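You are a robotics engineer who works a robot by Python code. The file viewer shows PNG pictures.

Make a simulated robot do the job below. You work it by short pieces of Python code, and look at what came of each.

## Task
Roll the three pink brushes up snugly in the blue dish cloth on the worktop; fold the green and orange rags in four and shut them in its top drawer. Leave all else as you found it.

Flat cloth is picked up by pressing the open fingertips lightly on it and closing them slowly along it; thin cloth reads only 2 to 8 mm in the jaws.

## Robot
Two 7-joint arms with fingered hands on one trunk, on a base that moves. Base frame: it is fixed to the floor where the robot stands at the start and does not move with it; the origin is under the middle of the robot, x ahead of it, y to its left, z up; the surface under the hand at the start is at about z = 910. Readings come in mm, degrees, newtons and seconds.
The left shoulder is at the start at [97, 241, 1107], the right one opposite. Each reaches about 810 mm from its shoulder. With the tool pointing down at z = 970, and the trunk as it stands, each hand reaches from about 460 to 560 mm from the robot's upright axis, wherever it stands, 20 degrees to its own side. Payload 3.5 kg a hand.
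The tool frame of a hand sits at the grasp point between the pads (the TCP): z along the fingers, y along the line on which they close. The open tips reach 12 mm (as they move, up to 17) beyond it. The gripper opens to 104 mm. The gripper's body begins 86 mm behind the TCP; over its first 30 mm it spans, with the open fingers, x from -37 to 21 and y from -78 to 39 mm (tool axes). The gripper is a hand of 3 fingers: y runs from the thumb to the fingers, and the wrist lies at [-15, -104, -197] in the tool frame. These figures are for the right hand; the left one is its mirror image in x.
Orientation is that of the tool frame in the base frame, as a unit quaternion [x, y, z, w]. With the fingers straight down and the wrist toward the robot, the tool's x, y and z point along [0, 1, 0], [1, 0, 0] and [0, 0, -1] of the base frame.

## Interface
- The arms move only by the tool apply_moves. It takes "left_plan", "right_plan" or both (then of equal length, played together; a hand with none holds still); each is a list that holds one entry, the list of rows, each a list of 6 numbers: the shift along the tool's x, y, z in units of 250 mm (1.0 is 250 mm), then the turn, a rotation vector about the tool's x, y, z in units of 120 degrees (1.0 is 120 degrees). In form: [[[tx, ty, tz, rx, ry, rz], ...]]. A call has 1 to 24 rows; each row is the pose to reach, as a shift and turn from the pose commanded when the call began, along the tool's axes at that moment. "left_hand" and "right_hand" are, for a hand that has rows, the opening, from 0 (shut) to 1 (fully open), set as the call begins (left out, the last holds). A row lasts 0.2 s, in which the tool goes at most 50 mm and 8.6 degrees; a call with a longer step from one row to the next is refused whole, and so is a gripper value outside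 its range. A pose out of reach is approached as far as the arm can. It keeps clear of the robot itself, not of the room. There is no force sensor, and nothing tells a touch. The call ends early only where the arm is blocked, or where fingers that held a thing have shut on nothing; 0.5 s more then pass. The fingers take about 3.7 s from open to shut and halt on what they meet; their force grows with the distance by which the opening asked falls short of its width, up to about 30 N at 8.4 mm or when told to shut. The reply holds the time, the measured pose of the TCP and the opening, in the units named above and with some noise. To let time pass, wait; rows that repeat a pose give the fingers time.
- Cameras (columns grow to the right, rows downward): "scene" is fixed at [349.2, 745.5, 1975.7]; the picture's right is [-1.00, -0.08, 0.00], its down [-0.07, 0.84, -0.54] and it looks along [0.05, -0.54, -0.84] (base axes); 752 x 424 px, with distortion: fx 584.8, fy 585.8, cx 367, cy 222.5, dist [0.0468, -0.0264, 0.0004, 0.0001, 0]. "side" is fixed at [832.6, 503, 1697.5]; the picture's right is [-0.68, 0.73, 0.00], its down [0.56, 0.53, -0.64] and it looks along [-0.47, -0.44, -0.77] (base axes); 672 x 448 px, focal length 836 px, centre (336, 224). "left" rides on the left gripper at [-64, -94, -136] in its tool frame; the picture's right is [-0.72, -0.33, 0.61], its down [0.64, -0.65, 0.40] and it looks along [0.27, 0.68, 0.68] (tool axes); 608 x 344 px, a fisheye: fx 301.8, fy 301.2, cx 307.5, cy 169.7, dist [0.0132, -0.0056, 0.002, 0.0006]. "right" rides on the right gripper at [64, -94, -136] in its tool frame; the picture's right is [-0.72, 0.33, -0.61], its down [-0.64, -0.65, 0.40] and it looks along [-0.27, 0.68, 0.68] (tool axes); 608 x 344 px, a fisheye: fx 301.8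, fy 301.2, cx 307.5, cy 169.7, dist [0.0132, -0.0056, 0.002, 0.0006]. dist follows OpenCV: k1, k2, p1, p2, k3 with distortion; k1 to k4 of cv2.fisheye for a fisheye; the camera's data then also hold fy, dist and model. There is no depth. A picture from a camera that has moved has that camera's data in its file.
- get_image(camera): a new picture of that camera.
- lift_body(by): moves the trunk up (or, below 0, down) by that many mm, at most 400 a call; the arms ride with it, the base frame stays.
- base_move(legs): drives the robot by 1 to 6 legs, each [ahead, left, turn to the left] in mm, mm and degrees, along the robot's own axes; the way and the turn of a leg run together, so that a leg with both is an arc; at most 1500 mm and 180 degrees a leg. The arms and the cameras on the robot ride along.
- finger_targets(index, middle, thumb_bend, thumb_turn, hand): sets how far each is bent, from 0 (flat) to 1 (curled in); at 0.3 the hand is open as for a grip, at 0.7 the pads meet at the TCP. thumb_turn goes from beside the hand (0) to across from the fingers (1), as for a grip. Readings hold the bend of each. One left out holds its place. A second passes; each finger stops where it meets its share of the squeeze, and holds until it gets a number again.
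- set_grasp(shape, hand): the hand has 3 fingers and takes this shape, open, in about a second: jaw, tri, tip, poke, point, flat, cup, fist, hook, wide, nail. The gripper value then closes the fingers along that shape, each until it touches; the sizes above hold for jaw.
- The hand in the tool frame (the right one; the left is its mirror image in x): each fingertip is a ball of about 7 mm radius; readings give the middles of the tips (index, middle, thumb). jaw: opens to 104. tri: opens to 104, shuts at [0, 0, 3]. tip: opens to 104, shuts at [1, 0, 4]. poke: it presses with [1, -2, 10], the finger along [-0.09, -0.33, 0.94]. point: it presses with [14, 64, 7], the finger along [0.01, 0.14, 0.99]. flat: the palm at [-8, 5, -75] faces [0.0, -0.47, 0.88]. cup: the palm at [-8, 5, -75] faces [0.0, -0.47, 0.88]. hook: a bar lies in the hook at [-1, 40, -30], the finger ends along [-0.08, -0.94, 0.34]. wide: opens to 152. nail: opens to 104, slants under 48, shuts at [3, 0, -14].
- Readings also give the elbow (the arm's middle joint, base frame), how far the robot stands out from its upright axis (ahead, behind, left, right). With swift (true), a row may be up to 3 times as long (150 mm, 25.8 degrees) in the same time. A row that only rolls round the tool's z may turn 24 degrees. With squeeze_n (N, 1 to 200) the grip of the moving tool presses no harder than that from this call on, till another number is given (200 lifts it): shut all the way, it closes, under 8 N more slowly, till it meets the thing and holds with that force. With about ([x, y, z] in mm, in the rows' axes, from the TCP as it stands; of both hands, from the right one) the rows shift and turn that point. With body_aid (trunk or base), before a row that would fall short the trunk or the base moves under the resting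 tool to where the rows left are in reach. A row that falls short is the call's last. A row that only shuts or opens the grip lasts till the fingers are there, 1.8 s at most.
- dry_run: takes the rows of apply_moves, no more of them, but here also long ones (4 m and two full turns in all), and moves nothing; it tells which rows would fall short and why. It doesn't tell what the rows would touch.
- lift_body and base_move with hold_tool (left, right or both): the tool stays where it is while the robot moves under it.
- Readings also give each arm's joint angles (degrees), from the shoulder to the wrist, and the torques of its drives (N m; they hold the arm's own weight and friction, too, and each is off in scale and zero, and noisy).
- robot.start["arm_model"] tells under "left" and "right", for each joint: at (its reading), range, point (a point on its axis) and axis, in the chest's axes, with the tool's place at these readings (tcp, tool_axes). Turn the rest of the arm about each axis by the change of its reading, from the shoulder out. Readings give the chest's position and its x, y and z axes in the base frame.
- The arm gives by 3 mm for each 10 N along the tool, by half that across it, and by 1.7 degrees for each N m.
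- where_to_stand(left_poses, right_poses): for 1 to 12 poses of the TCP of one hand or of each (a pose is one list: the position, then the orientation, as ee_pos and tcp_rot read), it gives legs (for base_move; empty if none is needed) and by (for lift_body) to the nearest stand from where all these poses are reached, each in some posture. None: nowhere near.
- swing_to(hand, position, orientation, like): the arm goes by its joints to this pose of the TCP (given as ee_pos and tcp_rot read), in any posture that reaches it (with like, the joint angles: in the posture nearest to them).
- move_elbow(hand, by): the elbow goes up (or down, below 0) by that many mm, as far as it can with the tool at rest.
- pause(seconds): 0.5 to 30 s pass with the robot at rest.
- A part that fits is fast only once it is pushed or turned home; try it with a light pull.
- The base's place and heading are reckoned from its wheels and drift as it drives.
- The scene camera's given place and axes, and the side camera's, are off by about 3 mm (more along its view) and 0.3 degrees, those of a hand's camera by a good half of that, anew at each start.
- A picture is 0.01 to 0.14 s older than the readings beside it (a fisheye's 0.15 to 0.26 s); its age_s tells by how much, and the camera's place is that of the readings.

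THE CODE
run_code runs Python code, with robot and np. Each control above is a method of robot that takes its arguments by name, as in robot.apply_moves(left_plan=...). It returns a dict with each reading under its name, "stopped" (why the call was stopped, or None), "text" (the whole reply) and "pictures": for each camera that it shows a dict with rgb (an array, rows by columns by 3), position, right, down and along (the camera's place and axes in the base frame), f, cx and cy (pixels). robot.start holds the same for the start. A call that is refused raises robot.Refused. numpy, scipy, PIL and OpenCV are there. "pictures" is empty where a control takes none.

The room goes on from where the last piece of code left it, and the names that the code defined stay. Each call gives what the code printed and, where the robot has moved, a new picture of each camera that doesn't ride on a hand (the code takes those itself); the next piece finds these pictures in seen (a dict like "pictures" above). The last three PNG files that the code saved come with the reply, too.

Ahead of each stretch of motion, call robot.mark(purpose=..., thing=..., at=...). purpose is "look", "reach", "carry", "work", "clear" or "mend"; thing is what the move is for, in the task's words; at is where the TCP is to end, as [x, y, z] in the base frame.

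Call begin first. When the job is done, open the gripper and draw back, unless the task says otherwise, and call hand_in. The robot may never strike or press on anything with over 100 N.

Request:
begin()

```text
The code runs in /workdir/runs/start0.
time: 0.0
left_ee_pos: [528.0, 208.1, 1081.3]
left_tcp_rot: [0.707, 0.707, 0.001, 0.001]
left_width: 103.8
left_shape: jaw
left_bend: [0.3, 0.3, 0.3, 0.97]
left_fingertips: [[-5.1, 57.9, 2.4], [10.9, 59.0, 4.4], [-0.9, -59.2, 1.8]]
left_joint angles: [112.3, 48.5, -67.5, 113.0, 74.1, -98.0, 59.8]
left_joint torques: [11.13, -2.33, 5.4, -0.74, -0.53, 0.26, 0.02]
left_elbow: [312.0, 449.0, 1155.0]
right_ee_pos: [448.3, -150.4, 1084.5]
right_tcp_rot: [0.707, 0.707, 0.0, 0.0]
right_width: 103.5
right_shape: jaw
right_bend: [0.3, 0.3, 0.3, 0.97]
right_fingertips: [[6.0, 57.7, 3.4], [-11.3, 59.3, 4.2], [0.6, -59.4, 2.0]]
right_joint angles: [126.8, 44.8, -77.6, 126.8, -95.2, 98.1, -99.3]
right_joint torques: [10.13, -1.19, 5.07, -1.33, -0.49, -0.16, 0.1]
right_elbow: [308.0, -433.0, 1209.0]
trunk travel left (down, up): [-205.0, 549.0]
robot x, y, heading: [-1.6, 1.6, -0.1]
stands out: [600.0, 240.0, 520.0, 500.0]
chest position: [77.7, 0.0, 1111.3]
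chest axes: [[0.9765, 0.0, -0.2157], [0.0, 1.0, 0.0], [0.2157, 0.0, 0.9765]]
at 0 s; pictures: scene, side
```

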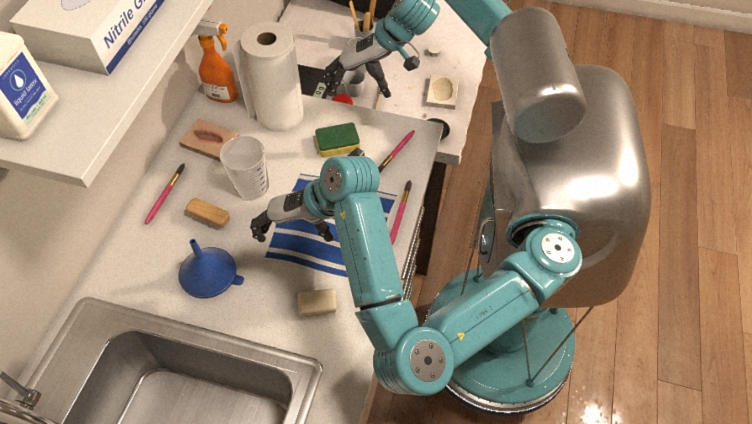

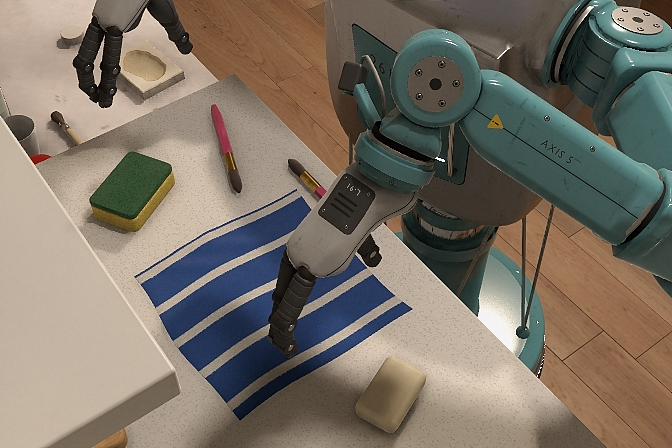

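```python
from PIL import Image
import cv2, json, os
print(os.getcwd())
P={}
for c in ['scene','side','left','right']:
    r=robot.get_image(camera=c)
    P[c]=r['pictures'][c]
    print(c,{k:v for k,v in P[c].items() if k!='rgb'})
def save(p,name,s=2,box=None):
    im=Image.fromarray(p['rgb'] if isinstance(p,dict) else p)
    if box: im=im.crop(box)
    im=im.resize((int(im.width*s),int(im.height*s)),Image.LANCZOS); im.save(name)
save(P['scene'],'scene.png',2.2)
save(P['left'],'left.png',2.2)
save(P['right'],'right.png',2.2)
print(robot.start.keys())
print(robot.start['arm_model'])
print([m for m in dir(robot) if not m.startswith('_')])
```

```text
/workdir/runs/start0
scene {'position': array([ 349.2,  745.5, 1975.7]), 'right': array([-0.9964, -0.0846,  0.    ]), 'down': array([-0.071 ,  0.8365, -0.5433]), 'along': array([ 0.046 , -0.5413, -0.8395]), 'f': 584.8, 'cx': 367.0, 'cy': 222.5, 'fy': 585.8, 'dist': array([ 0.0468, -0.0264,  0.0004,  0.0001,  0.    ]), 'model': 'radial', 'age_s': 0.091}
side {'position': array([ 832.6,  503. , 1697.5]), 'right': array([-0.6824,  0.731 ,  0.    ]), 'down': array([ 0.563 ,  0.5255, -0.6379]), 'along': array([-0.4663, -0.4353, -0.7701]), 'f': 836.0, 'cx': 336.0, 'cy': 224.0, 'age_s': 0.103}
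left {'position': array([ 433. ,  144.5, 1216.6]), 'right': array([-0.3256, -0.7192, -0.6137]), 'down': array([-0.6518,  0.641 , -0.4053]), 'along': array([ 0.685 ,  0.2681, -0.6775]), 'f': 301.8, 'cx': 307.5, 'cy': 169.7, 'fy': 301.2, 'dist': array([ 0.0132, -0.0056,  0.002 ,  0.0006]), 'model': 'fisheye', 'age_s': 0.211}
right {'position': array([ 354.2,  -86.7, 1220.2]), 'right': array([ 0.3259, -0.7195,  0.6133]), 'down': array([-0.6535, -0.6401, -0.4039]), 'along': array([ 0.6832, -0.2691, -0.6789]), 'f': 301.8, 'cx': 307.5, 'cy': 169.7, 'fy': 301.2, 'dist': array([ 0.0132, -0.0056,  0.002 ,  0.0006]), 'model': 'fisheye', 'age_s': 0.199}
dict_keys(['stopped', 'text', 'time', 'left_ee_pos', 'left_tcp_rot', 'left_width', 'left_shape', 'left_bend', 'left_fingertips', 'left_joint angles', 'left_joint torques', 'left_elbow', 'right_ee_pos', 'right_tcp_rot', 'right_width', 'right_shape', 'right_bend', 'right_fingertips', 'right_joint angles', 'right_joint torques', 'right_elbow', 'trunk travel left (down, up)', 'robot x, y, heading', 'stands out', 'chest position', 'chest axes', 'pictures', 'arm_model'])
{'left': {'at': [112.29, 48.47, -67.54, 112.95, 74.15, -97.99, 59.85], 'range': [[-66.0, 170.0], [-23.0, 147.0], [-147.0, 147.0], [2.0, 144.0], [-164.0, 164.0], [-115.0, 115.0], [-172.0, 172.0]], 'point': [[20.0, 173.5, 0.0], [20.0, 240.5, 0.0], [75.5, 308.2, 22.8], [219.3, 448.7, 93.5], [260.4, 385.3, 148.9], [301.4, 223.3, 237.7], [343.2, 223.2, 202.0]], 'axis': [[0.0, -1.0, 0.0], [-0.3793, 0.0, 0.9253], [-0.6135, -0.7486, -0.2515], [0.6151, -0.2533, -0.7466], [-0.2167, 0.8562, -0.469], [-0.5612, -0.5024, -0.6578], [-0.7609, 0.0004, 0.6488]], 'slides': [False, False, False, False, False, False, False], 'tcp': [446.2, 208.1, 67.8], 'tool_axes': [[0.0002, 1.0, -0.0004], [0.9761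, -0.0002, 0.2172], [0.2172, -0.0004, -0.9761]]}, 'right': {'at': [126.77, 44.81, -77.58, 126.85, -95.16, 98.1, -99.28], 'range': [[-66.0, 170.0], [-23.0, 147.0], [-147.0, 147.0], [2.0, 144.0], [-164.0, 164.0], [-115.0, 115.0], [-172.0, 172.0]], 'point': [[20.0, -173.5, 0.0], [20.0, -240.5, 0.0], [71.4, -304.3, 38.4], [203.5, -433.2, 144.9], [223.7, -350.4, 183.7], [223.2, -165.4, 224.0], [265.0, -165.5, 188.2]], 'axis': [[0.0, -1.0, 0.0], [0.5986, 0.0, -0.8011], [0.5683, -0.7048, 0.4246], [-0.706, -0.1525, 0.6916], [-0.0025, 0.9771, 0.2129], [-0.6418, 0.1617, -0.7496], [0.7596, -0.0004, -0.6504]], 'slides': [False, False, False, False, False, False, False], 'tcp': [367.6, -150.4, 53.8], 'tool_axes': [[0.0006, 1.0, 0.0], [0.9766, -0.0006, 0.2152], [0.2152, -0.0001, -0.9766]]}}
['Refused', 'start']
at 0 s; pictures: scene.png, left.png, right.png
```

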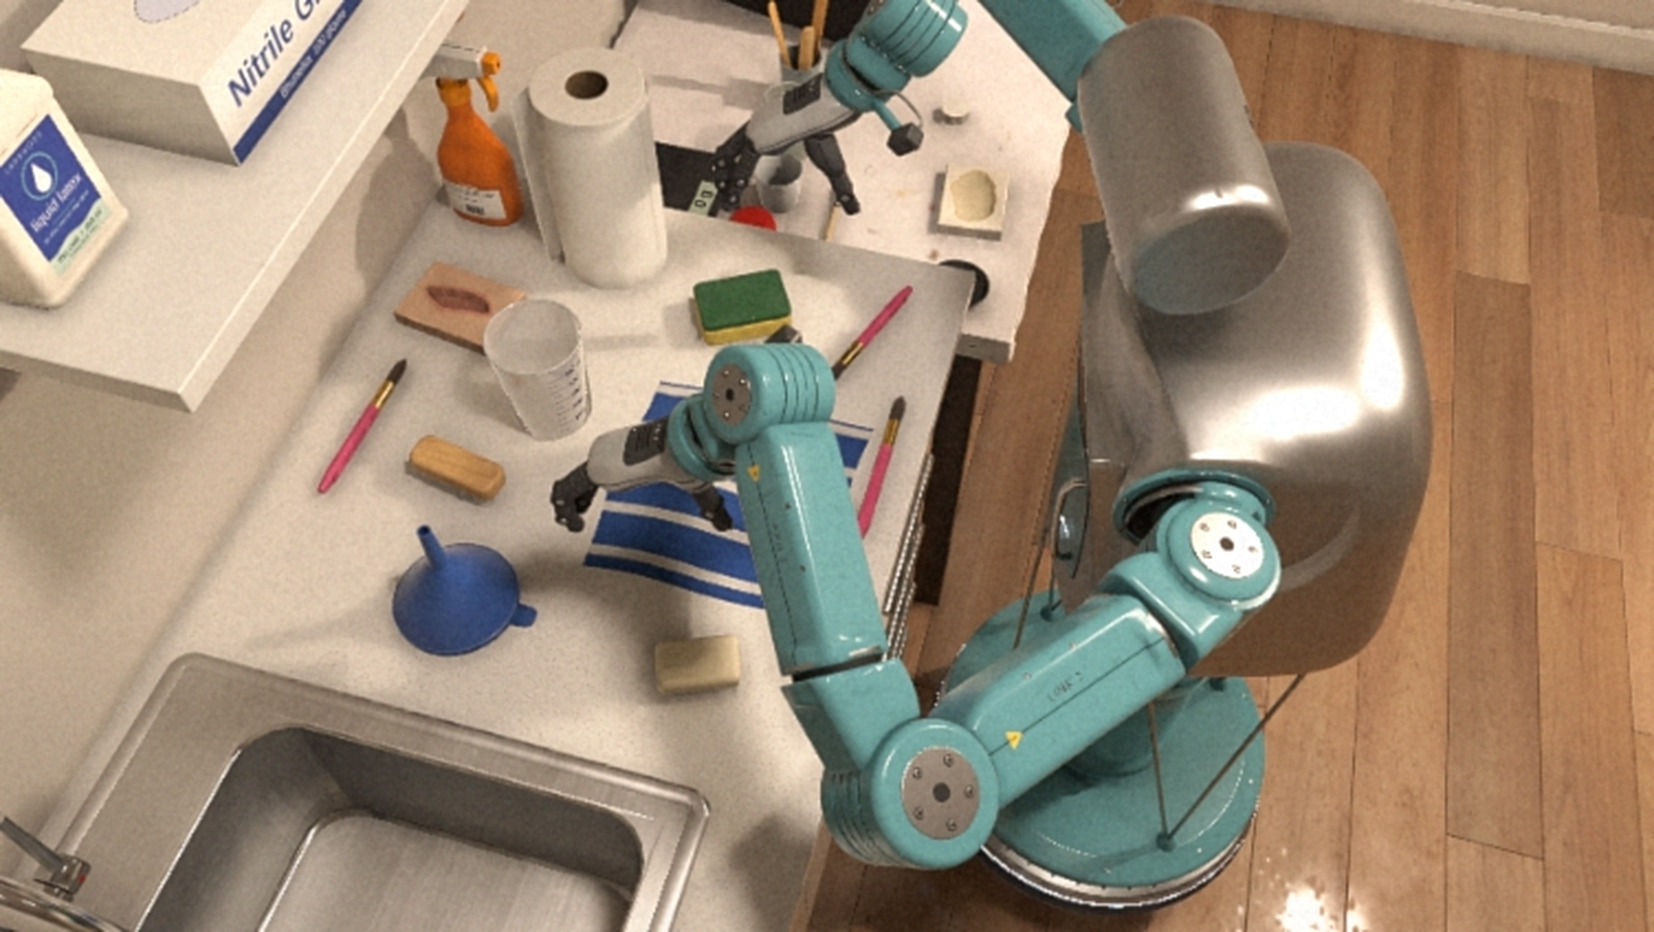

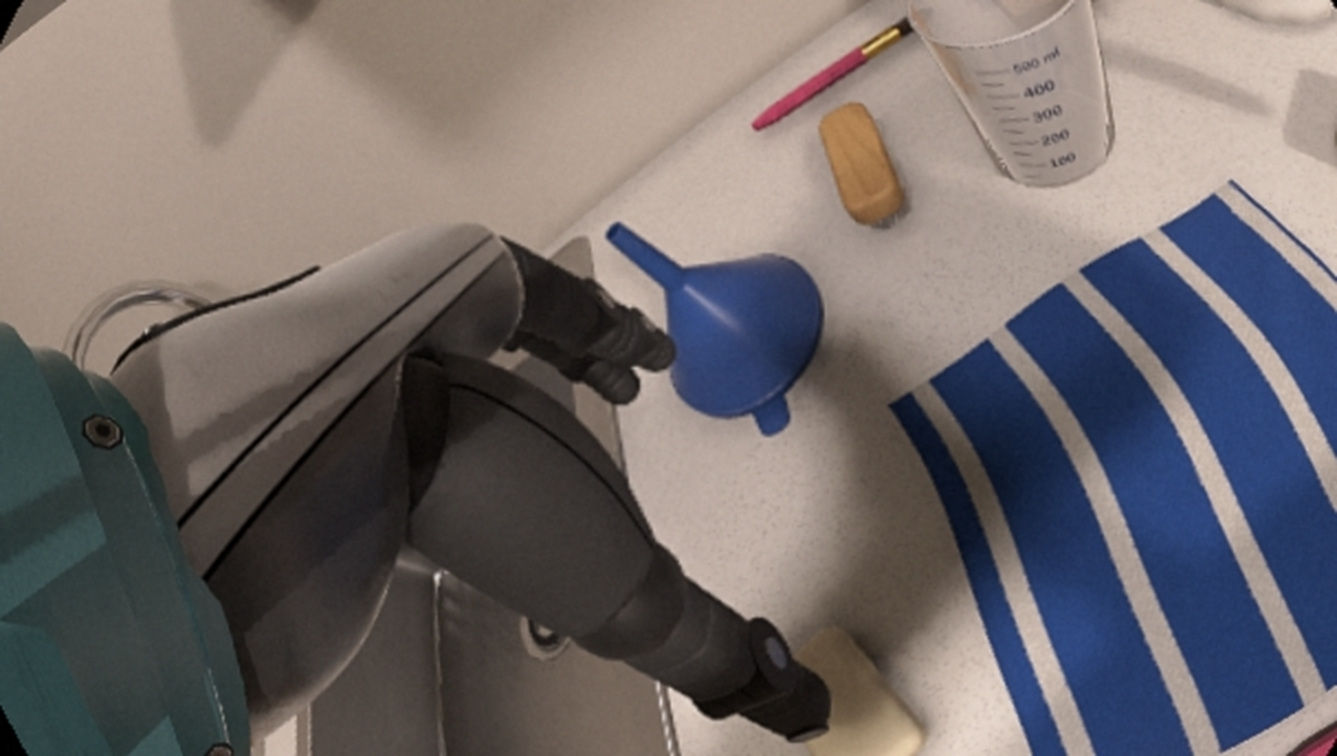

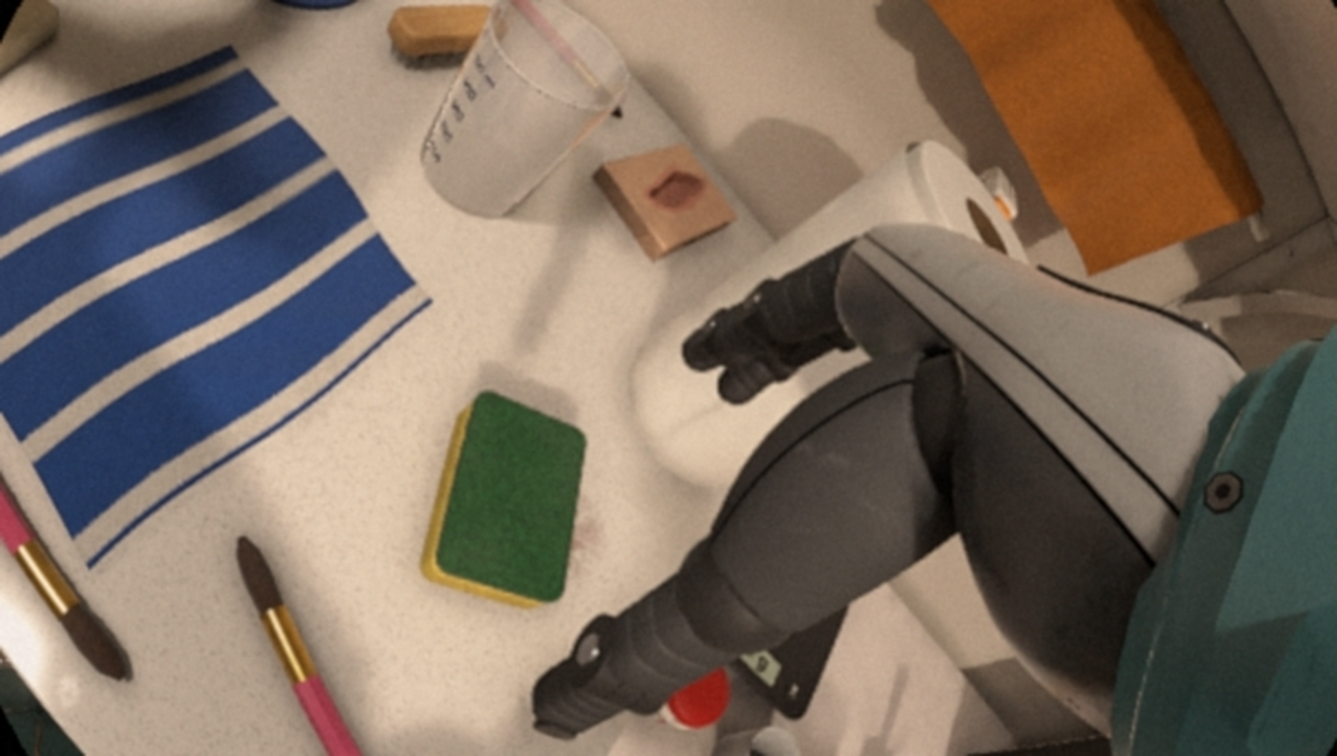

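```python
from scipy.spatial.transform import Rotation as Rot
def Kof(p): return np.array([[p['f'],0,p['cx']],[0,p.get('fy',p['f']),p['cy']],[0,0,1.]])
def Rc(p):
    M=np.array([p['right'],p['down'],p['along']],float).T
    u,s,vt=np.linalg.svd(M); return u@vt
def ray(p,uv):
    uv=np.array(uv,float).reshape(-1,1,2)
    if p.get('model')=='fisheye':
        x=(uv[:,0,0]-p['cx'])/p['f']; y=(uv[:,0,1]-p['cy'])/p['fy']
        td=np.hypot(x,y); th=td.copy(); k=p['dist']
        for _ in range(10):
            th=td/(1+k[0]*th**2+k[1]*th**4+k[2]*th**6+k[3]*th**8)
        s=np.sin(th)/np.maximum(td,1e-9)
        d=np.stack([x*s,y*s,np.cos(th)],1)
    else:
        n=cv2.undistortPoints(uv,Kof(p),np.array(p.get('dist',np.zeros(5)),float))[:,0]
        d=np.c_[n,np.ones(len(n))]; d/=np.linalg.norm(d,axis=1)[:,None]
    return d@Rc(p).T
def proj(p,X):
    X=np.array(X,float).reshape(-1,3); c=(X-p['position'])@Rc(p)
    if p.get('model')=='fisheye':
        r=np.hypot(c[:,0],c[:,1]); th=np.arctan2(r,c[:,2]); k=p['dist']
        td=th*(1+k[0]*th**2+k[1]*th**4+k[2]*th**6+k[3]*th**8)
        s=td/np.maximum(r,1e-9)
        return np.c_[p['cx']+p['f']*c[:,0]*s,p['cy']+p['fy']*c[:,1]*s]
    x=c[:,0]/c[:,2]; y=c[:,1]/c[:,2]; k=p.get('dist',np.zeros(5)); r2=x*x+y*y
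    g=1+k[0]*r2+k[1]*r2**2+k[4]*r2**3
    xd=x*g+2*k[2]*x*y+k[3]*(r2+2*x*x); yd=y*g+k[2]*(r2+2*y*y)+2*k[3]*x*y
    out=np.c_[p['cx']+p['f']*xd,p['cy']+p.get('fy',p['f'])*yd]
    out[(c[:,2]<=0)|(r2>1.2)]=-1000
    return out
def onz(p,uv,z=910):
    d=ray(p,uv); t=(z-p['position'][2])/d[:,2]; return (p['position']+d*t[:,None]).squeeze()
def onplane(p,uv,pt,n):
    d=ray(p,uv); n=np.array(n,float); t=((np.array(pt)-p['position'])@n)/(d@n); return (p['position']+d*t[:,None]).squeeze()
def tri(*obs):
    A=np.zeros((3,3)); b=np.zeros(3); L=[]
    for p,uv in obs:
        d=ray(p,uv)[0]; M=np.eye(3)-np.outer(d,d); A+=M; b+=M@p['position']; L.append((M,p['position']))
    X=np.linalg.solve(A,b); return X.round(1),[round(float(np.linalg.norm(M@(X-o))),1) for M,o in L]
def top(p,z=910,xr=(250,950),yr=(-250,550),s=1.5,grid=50,name=None):
    # picture: up = +x, left = +y
    H=int((xr[1]-xr[0])*s); W=int((yr[1]-yr[0])*s)
    xs=xr[1]-(np.arange(H)+.5)/s; ys=yr[1]-(np.arange(W)+.5)/s
    X,Y=np.meshgrid(xs,ys,indexing='ij')
    uv=proj(p,np.c_[X.ravel(),Y.ravel(),np.full(X.size,z)]).astype(np.float32).reshape(H,W,2)
    im=cv2.remap(p['rgb'],uv[...,0],uv[...,1],cv2.INTER_CUBIC)
    if grid:
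        ov=im.copy()
        for x in range(int(np.ceil(xr[0]/grid))*grid,int(xr[1])+1,grid):
            r=int((xr[1]-x)*s); cv2.line(ov,(0,r),(W,r),(0,255,255),1)
        for y in range(int(np.ceil(yr[0]/grid))*grid,int(yr[1])+1,grid):
            c=int((yr[1]-y)*s); cv2.line(ov,(c,0),(c,H),(0,255,255),1)
        im=cv2.addWeighted(im,.75,ov,.25,0)
        for x in range(int(np.ceil(xr[0]/grid))*grid,int(xr[1])+1,grid):
            cv2.putText(im,str(x),(2,int((xr[1]-x)*s)-2),0,.42,(255,0,0),1,cv2.LINE_AA)
        for y in range(int(np.ceil(yr[0]/grid))*grid,int(yr[1])+1,grid):
            cv2.putText(im,str(y),(int((yr[1]-y)*s)+2,12),0,.42,(255,0,0),1,cv2.LINE_AA)
    if name: Image.fromarray(im).save(name)
    return im
top(P['scene'],name='t1.png',xr=(200,1000),yr=(-300,650),s=1.4);
top(P['side'],name='t2.png',xr=(200,800),yr=(-250,450),s=1.8);
top(P['right'],name='t3.png',xr=(200,1000),yr=(-400,450),s=1.4);
```

```text
at 0 s; pictures: t1.png, t2.png, t3.png
```

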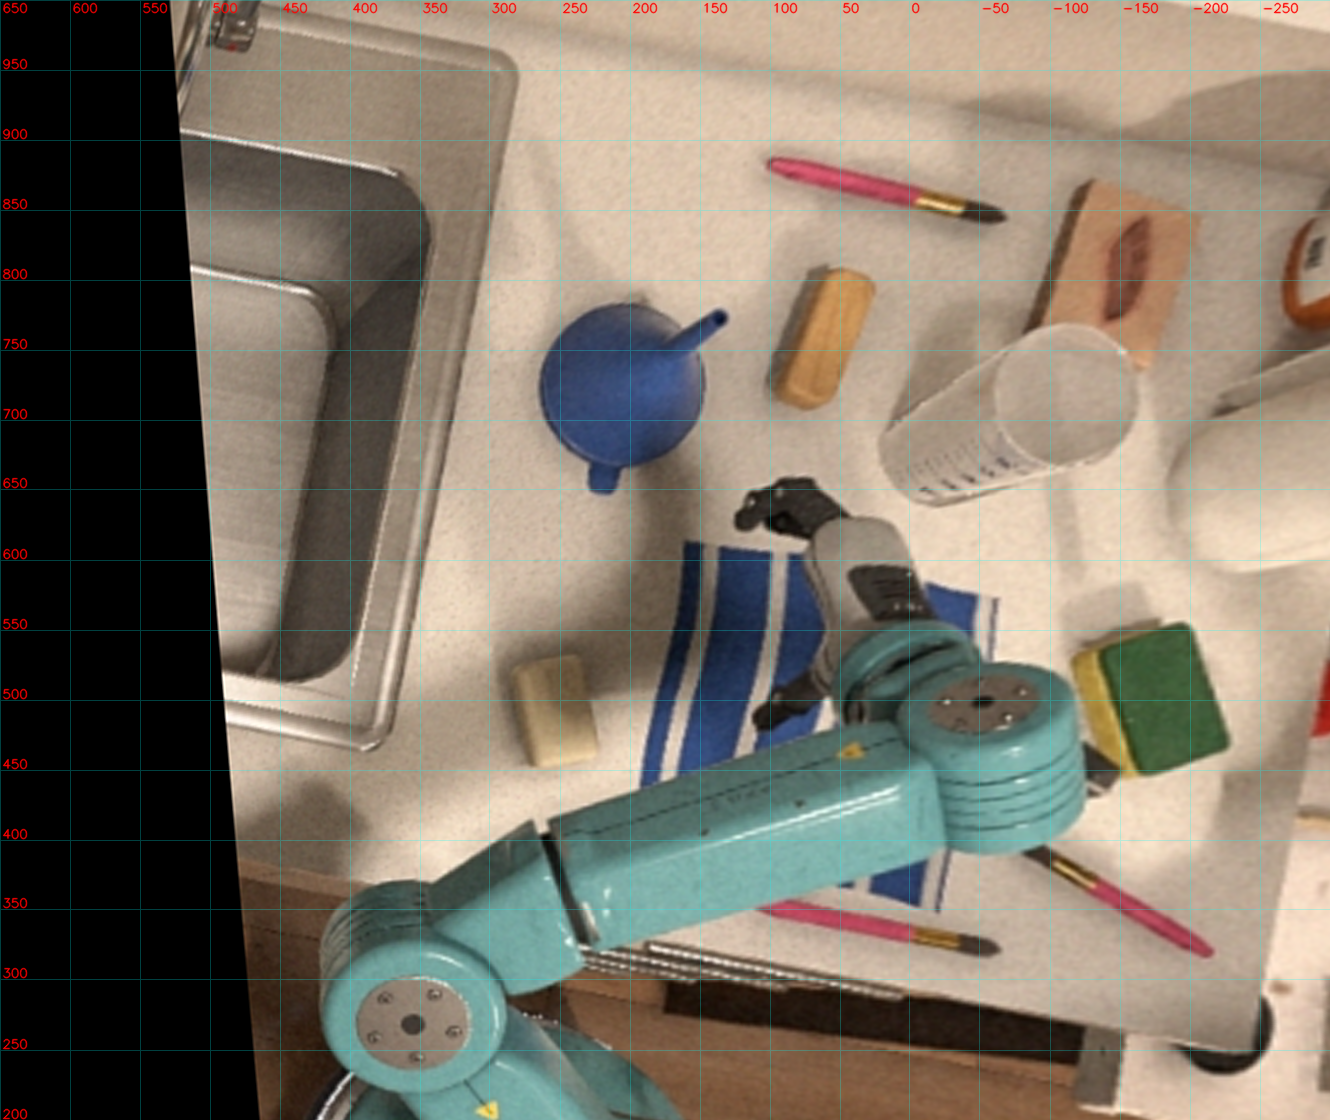

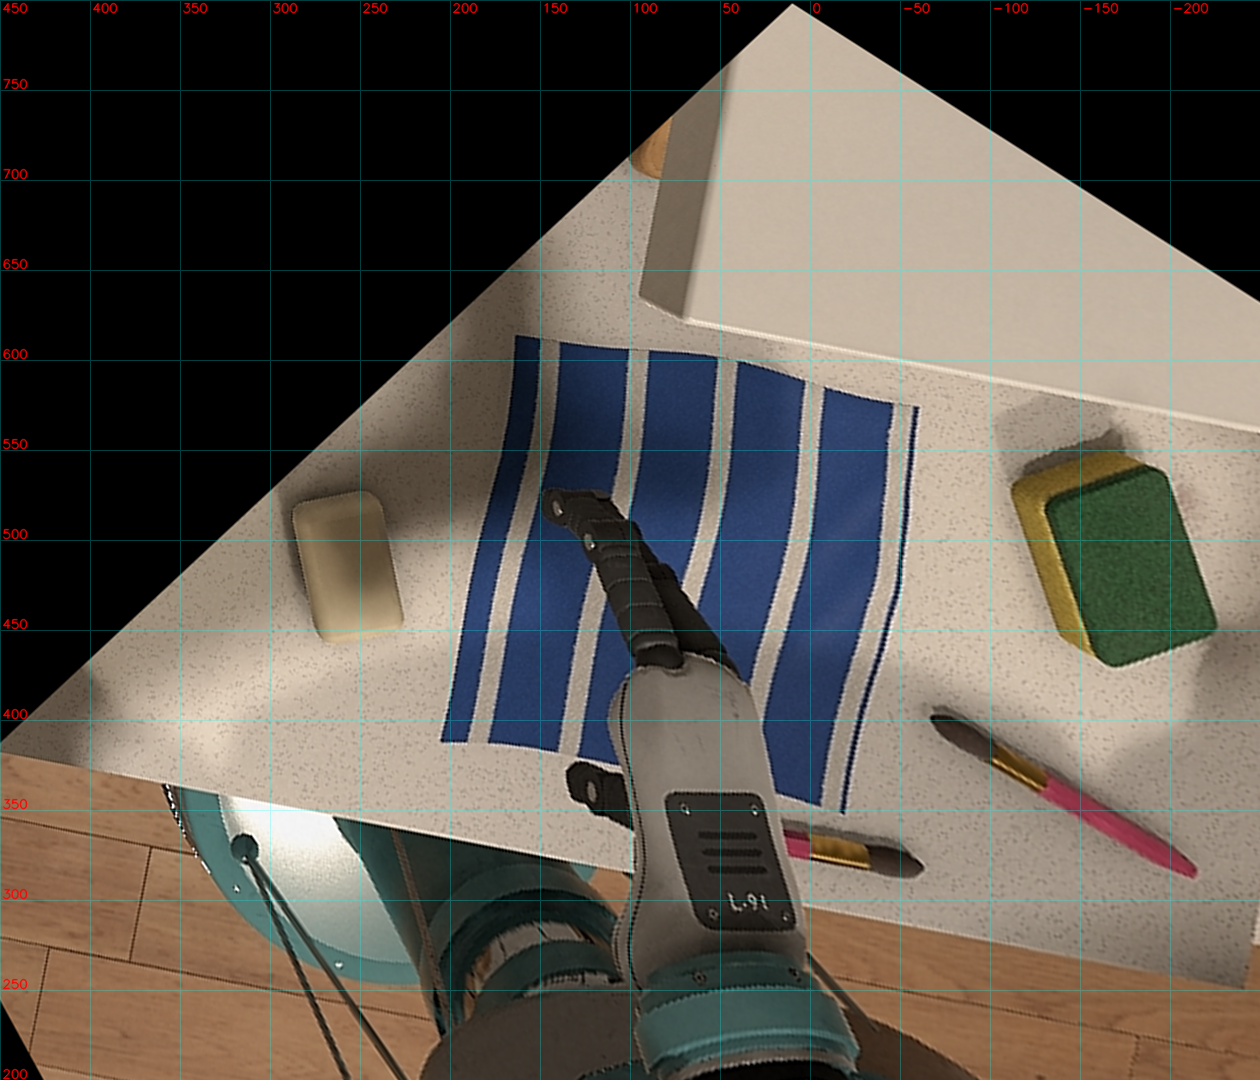

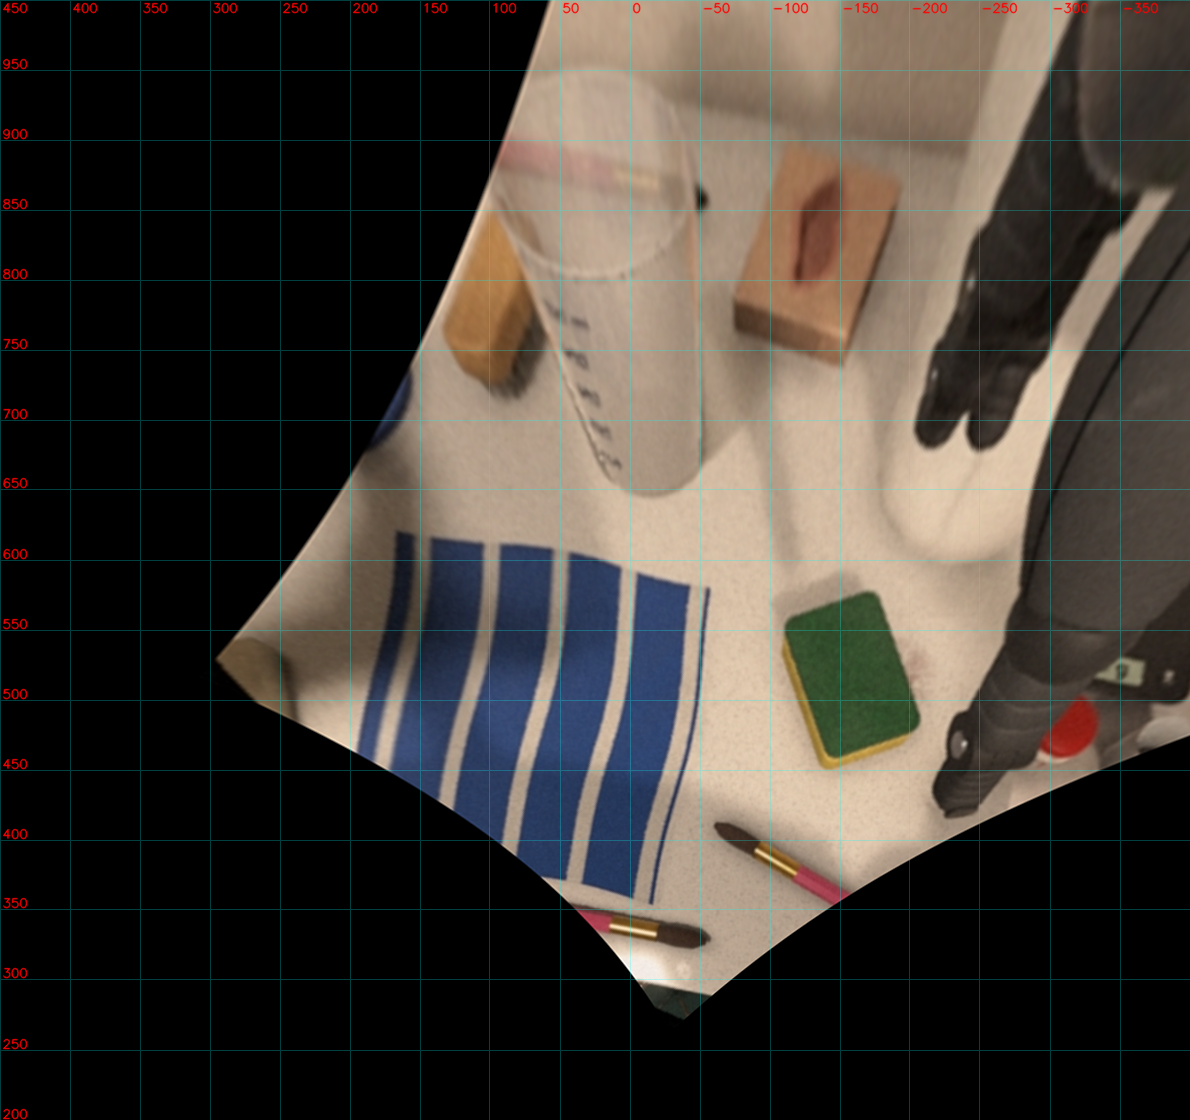

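```python
def view(p,az,el,f=500,W=1100,H=800,name=None):
    az,el=np.radians([az,el])
    a=np.array([np.cos(el)*np.cos(az),np.cos(el)*np.sin(az),np.sin(el)])
    r=np.cross(a,[0,0,1]); r/=np.linalg.norm(r); d=np.cross(a,r)
    u,v=np.meshgrid(np.arange(W)-W/2,np.arange(H)-H/2)
    D=a+u.reshape(-1,1)/f*r+v.reshape(-1,1)/f*d
    uv=proj(p,p['position']+D*100).astype(np.float32).reshape(H,W,2)
    im=cv2.remap(p['rgb'],uv[...,0],uv[...,1],cv2.INTER_CUBIC)
    if name: Image.fromarray(im).save(name)
    return dict(rgb=im,position=p['position'],right=r,down=d,along=a,f=f,cx=W/2,cy=H/2)
view(P['right'],-20,-15,f=600,name='v1.png');
view(P['left'],0,-15,f=500,name='v2.png');
save(P['scene'],'v3.png',5,(330,150,520,424))
```

```text
at 0 s; pictures: v1.png, v2.png, v3.png
```

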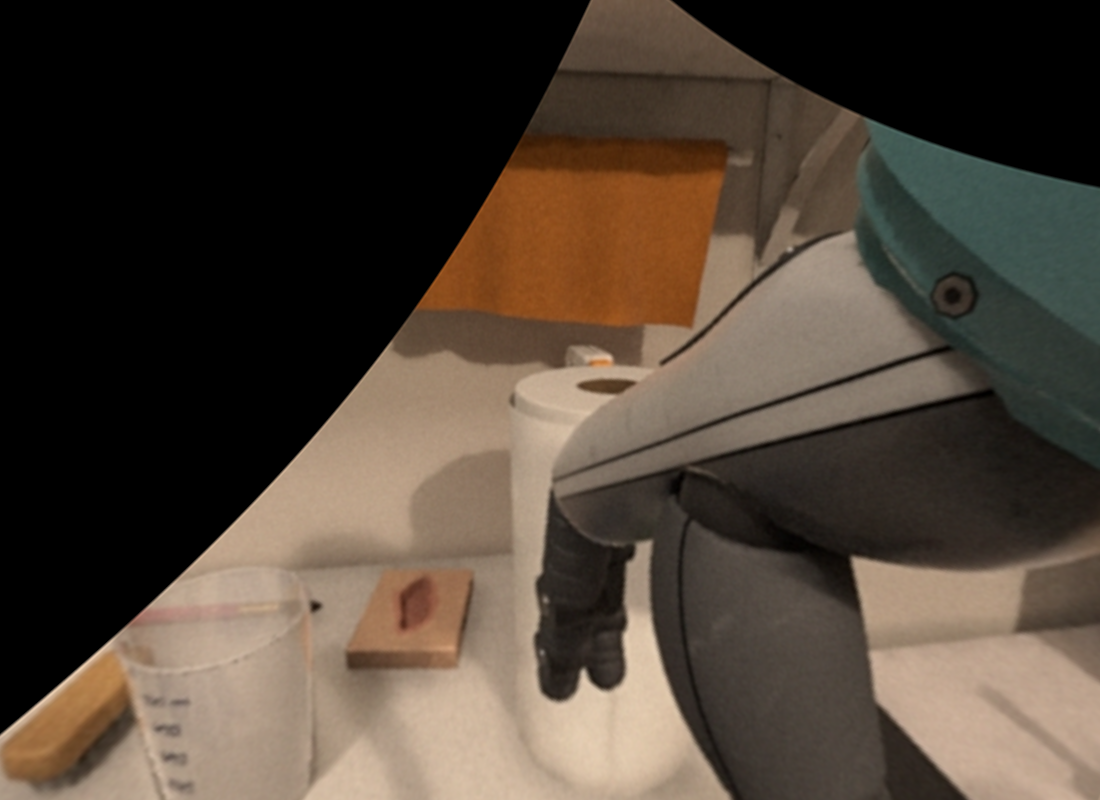

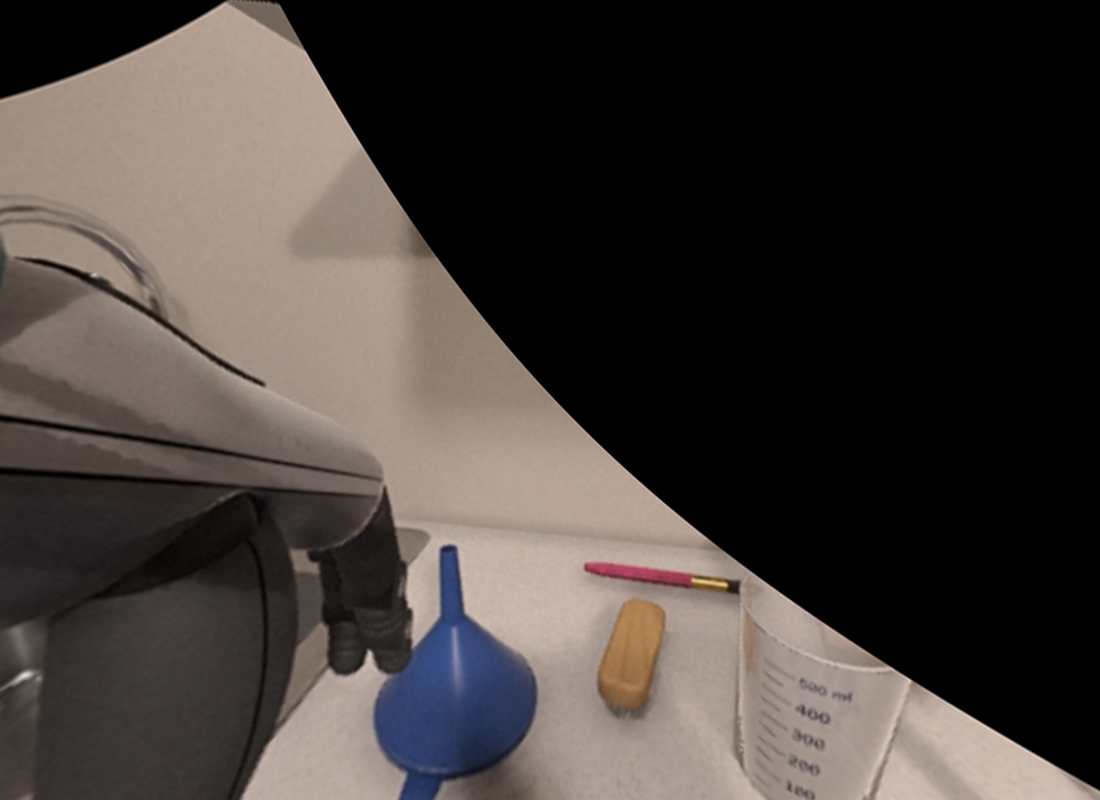

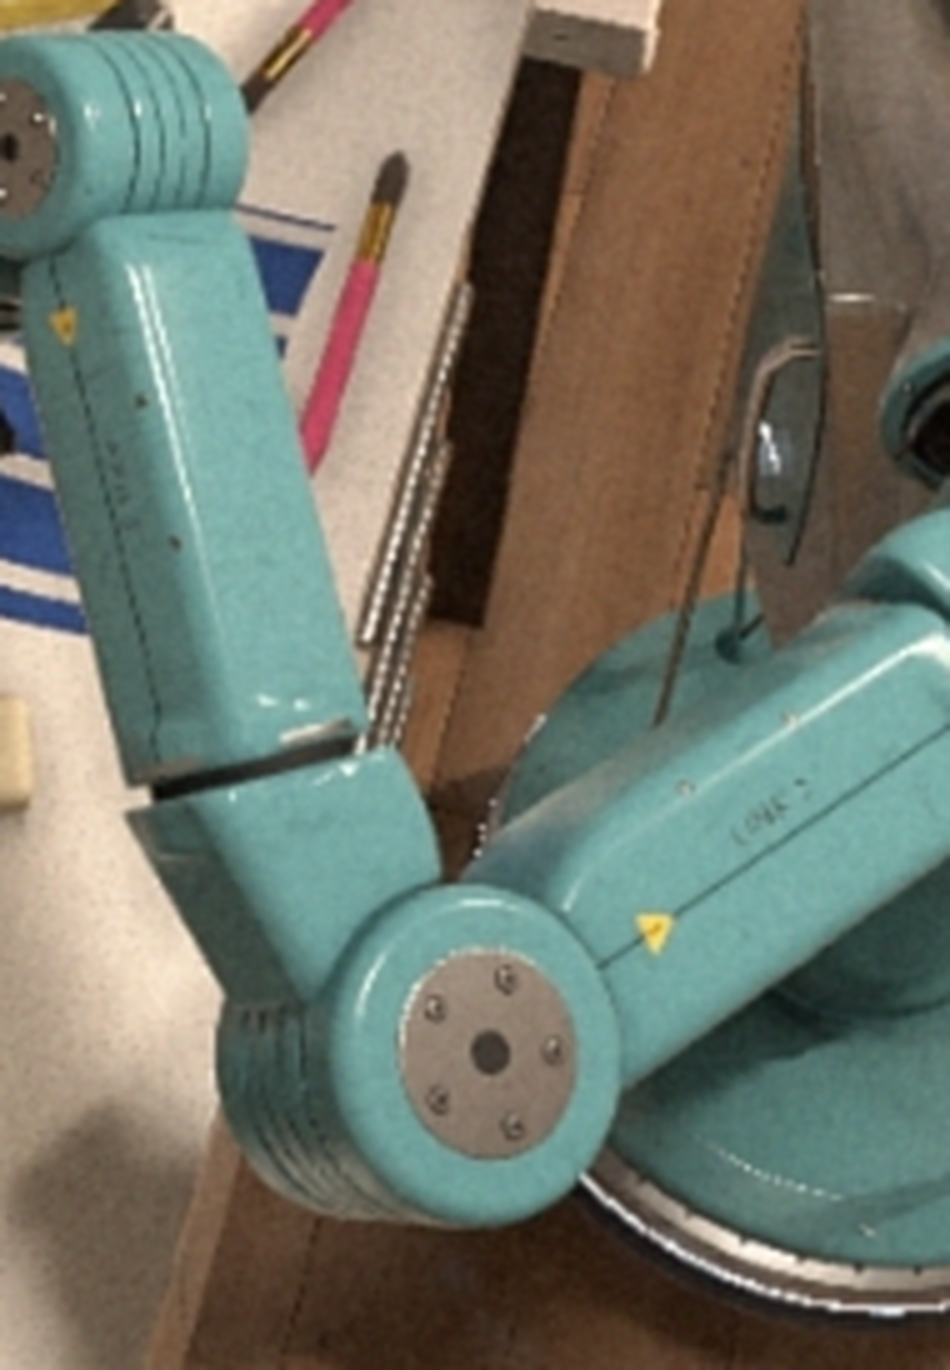

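```python
np.set_printoptions(precision=1,suppress=True)
A0=np.radians(-10.8)
U=np.array([np.cos(A0),np.sin(A0),0]); V=np.array([-np.sin(A0),np.cos(A0),0]); Z=np.array([0,0,1.])
WM=np.array([U,V,Z]).T
def W(u,v,z): return WM@np.array([u,v,z],float)
def toW(X): return np.array(X,float)@WM
S=P['scene']; D=P['side']
print('shelf corner top',tri((S,(184/2.2,394/2.2)),(D,(175,372))), toW(tri((S,(184/2.2,394/2.2)),(D,(175,372)))[0]))
print('shelf corner bot',tri((S,(191/2.2,411/2.2)),(D,(179,394))))
v1=view(P['right'],-20,-15,f=600)
for u in (830,850,870):
    print(u,[toW(onplane(v1,uv,W(u,0,0),U)) for uv in [(727,143),(692,325),(420,310),(525,137),(752,157)]])
print('shelf/wall',toW(onplane(v1,(560,70),W(905,0,0),U)),toW(onplane(v1,(770,78),W(905,0,0),U)),toW(onplane(v1,(760,270),W(905,0,0),U)))
print('wall base',toW(onz(v1,(400,563))),toW(onz(v1,(500,556))))
# cloth corners
for n,o in dict(FR=((D,(134.5,277)),(P['right'],(431/2.2,300/2.2)),(P['left'],(1233/2.2,180/2.2))),FL=((D,(241,420)),(P['right'],(231/2.2,46/2.2)),(P['left'],(890/2.2,405/2.2)),(S,(585/2.2,564/2.2)))).items():
    X=tri(*o); print(n,X,toW(X[0]))
save(D,'v1.png',4,(120,170,430,430))
save(S,'v2.png',5,(130,0,330,230))
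def topW(p,z=910,ur=(250,950),vr=(-250,550),s=1.5,grid=50,name=None):
    q=dict(p)
    for k in ('position','right','down','along'): q[k]=toW(p[k])
    return top(q,z,ur,vr,s,grid,name)
topW(S,ur=(220,950),vr=(-260,560),s=1.6,name='v3.png');
```

```text
shelf corner top (array([ 746.4,  325.2, 1375.5]), [1.5, 1.5]) [ 672.2  459.3 1375.5]
shelf corner bot (array([ 748.3,  326.5, 1360.2]), [1.7, 1.7])
830 [array([ 830. , -231.3, 1291.2]), array([ 830. , -212.1, 1152.3]), array([ 830. ,    5.4, 1168.5]), array([ 830. ,  -75.9, 1291.7]), array([ 830. , -252.6, 1281.7])]
850 [array([ 850. , -240.4, 1294.3]), array([ 850. , -220.4, 1149.4]), array([ 850. ,    6.4, 1166.3]), array([ 850. ,  -78.4, 1294.8]), array([ 850. , -262.7, 1284.3])]
870 [array([ 870. , -249.5, 1297.3]), array([ 870. , -228.7, 1146.5]), array([ 870. ,    7.4, 1164.1]), array([ 870. ,  -80.8, 1297.8]), array([ 870. , -272.7, 1287. ])]
shelf/wall [ 905.  -114.8 1355.2] [ 905.  -301.  1356.2] [ 905.  -307.6 1192.1]
wall base [914.1  42.9 910. ] [911.9 -56.2 910. ]
FR (array([575.6, -56.5, 914.3]), [0.7, 1.0, 0.5]) [576.   52.4 914.3]
FL (array([613.8, 163.4, 914. ]), [2.7, 3.6, 2.0, 4.0]) [572.3 275.5 914. ]
at 0 s; pictures: v1.png, v2.png, v3.png
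```

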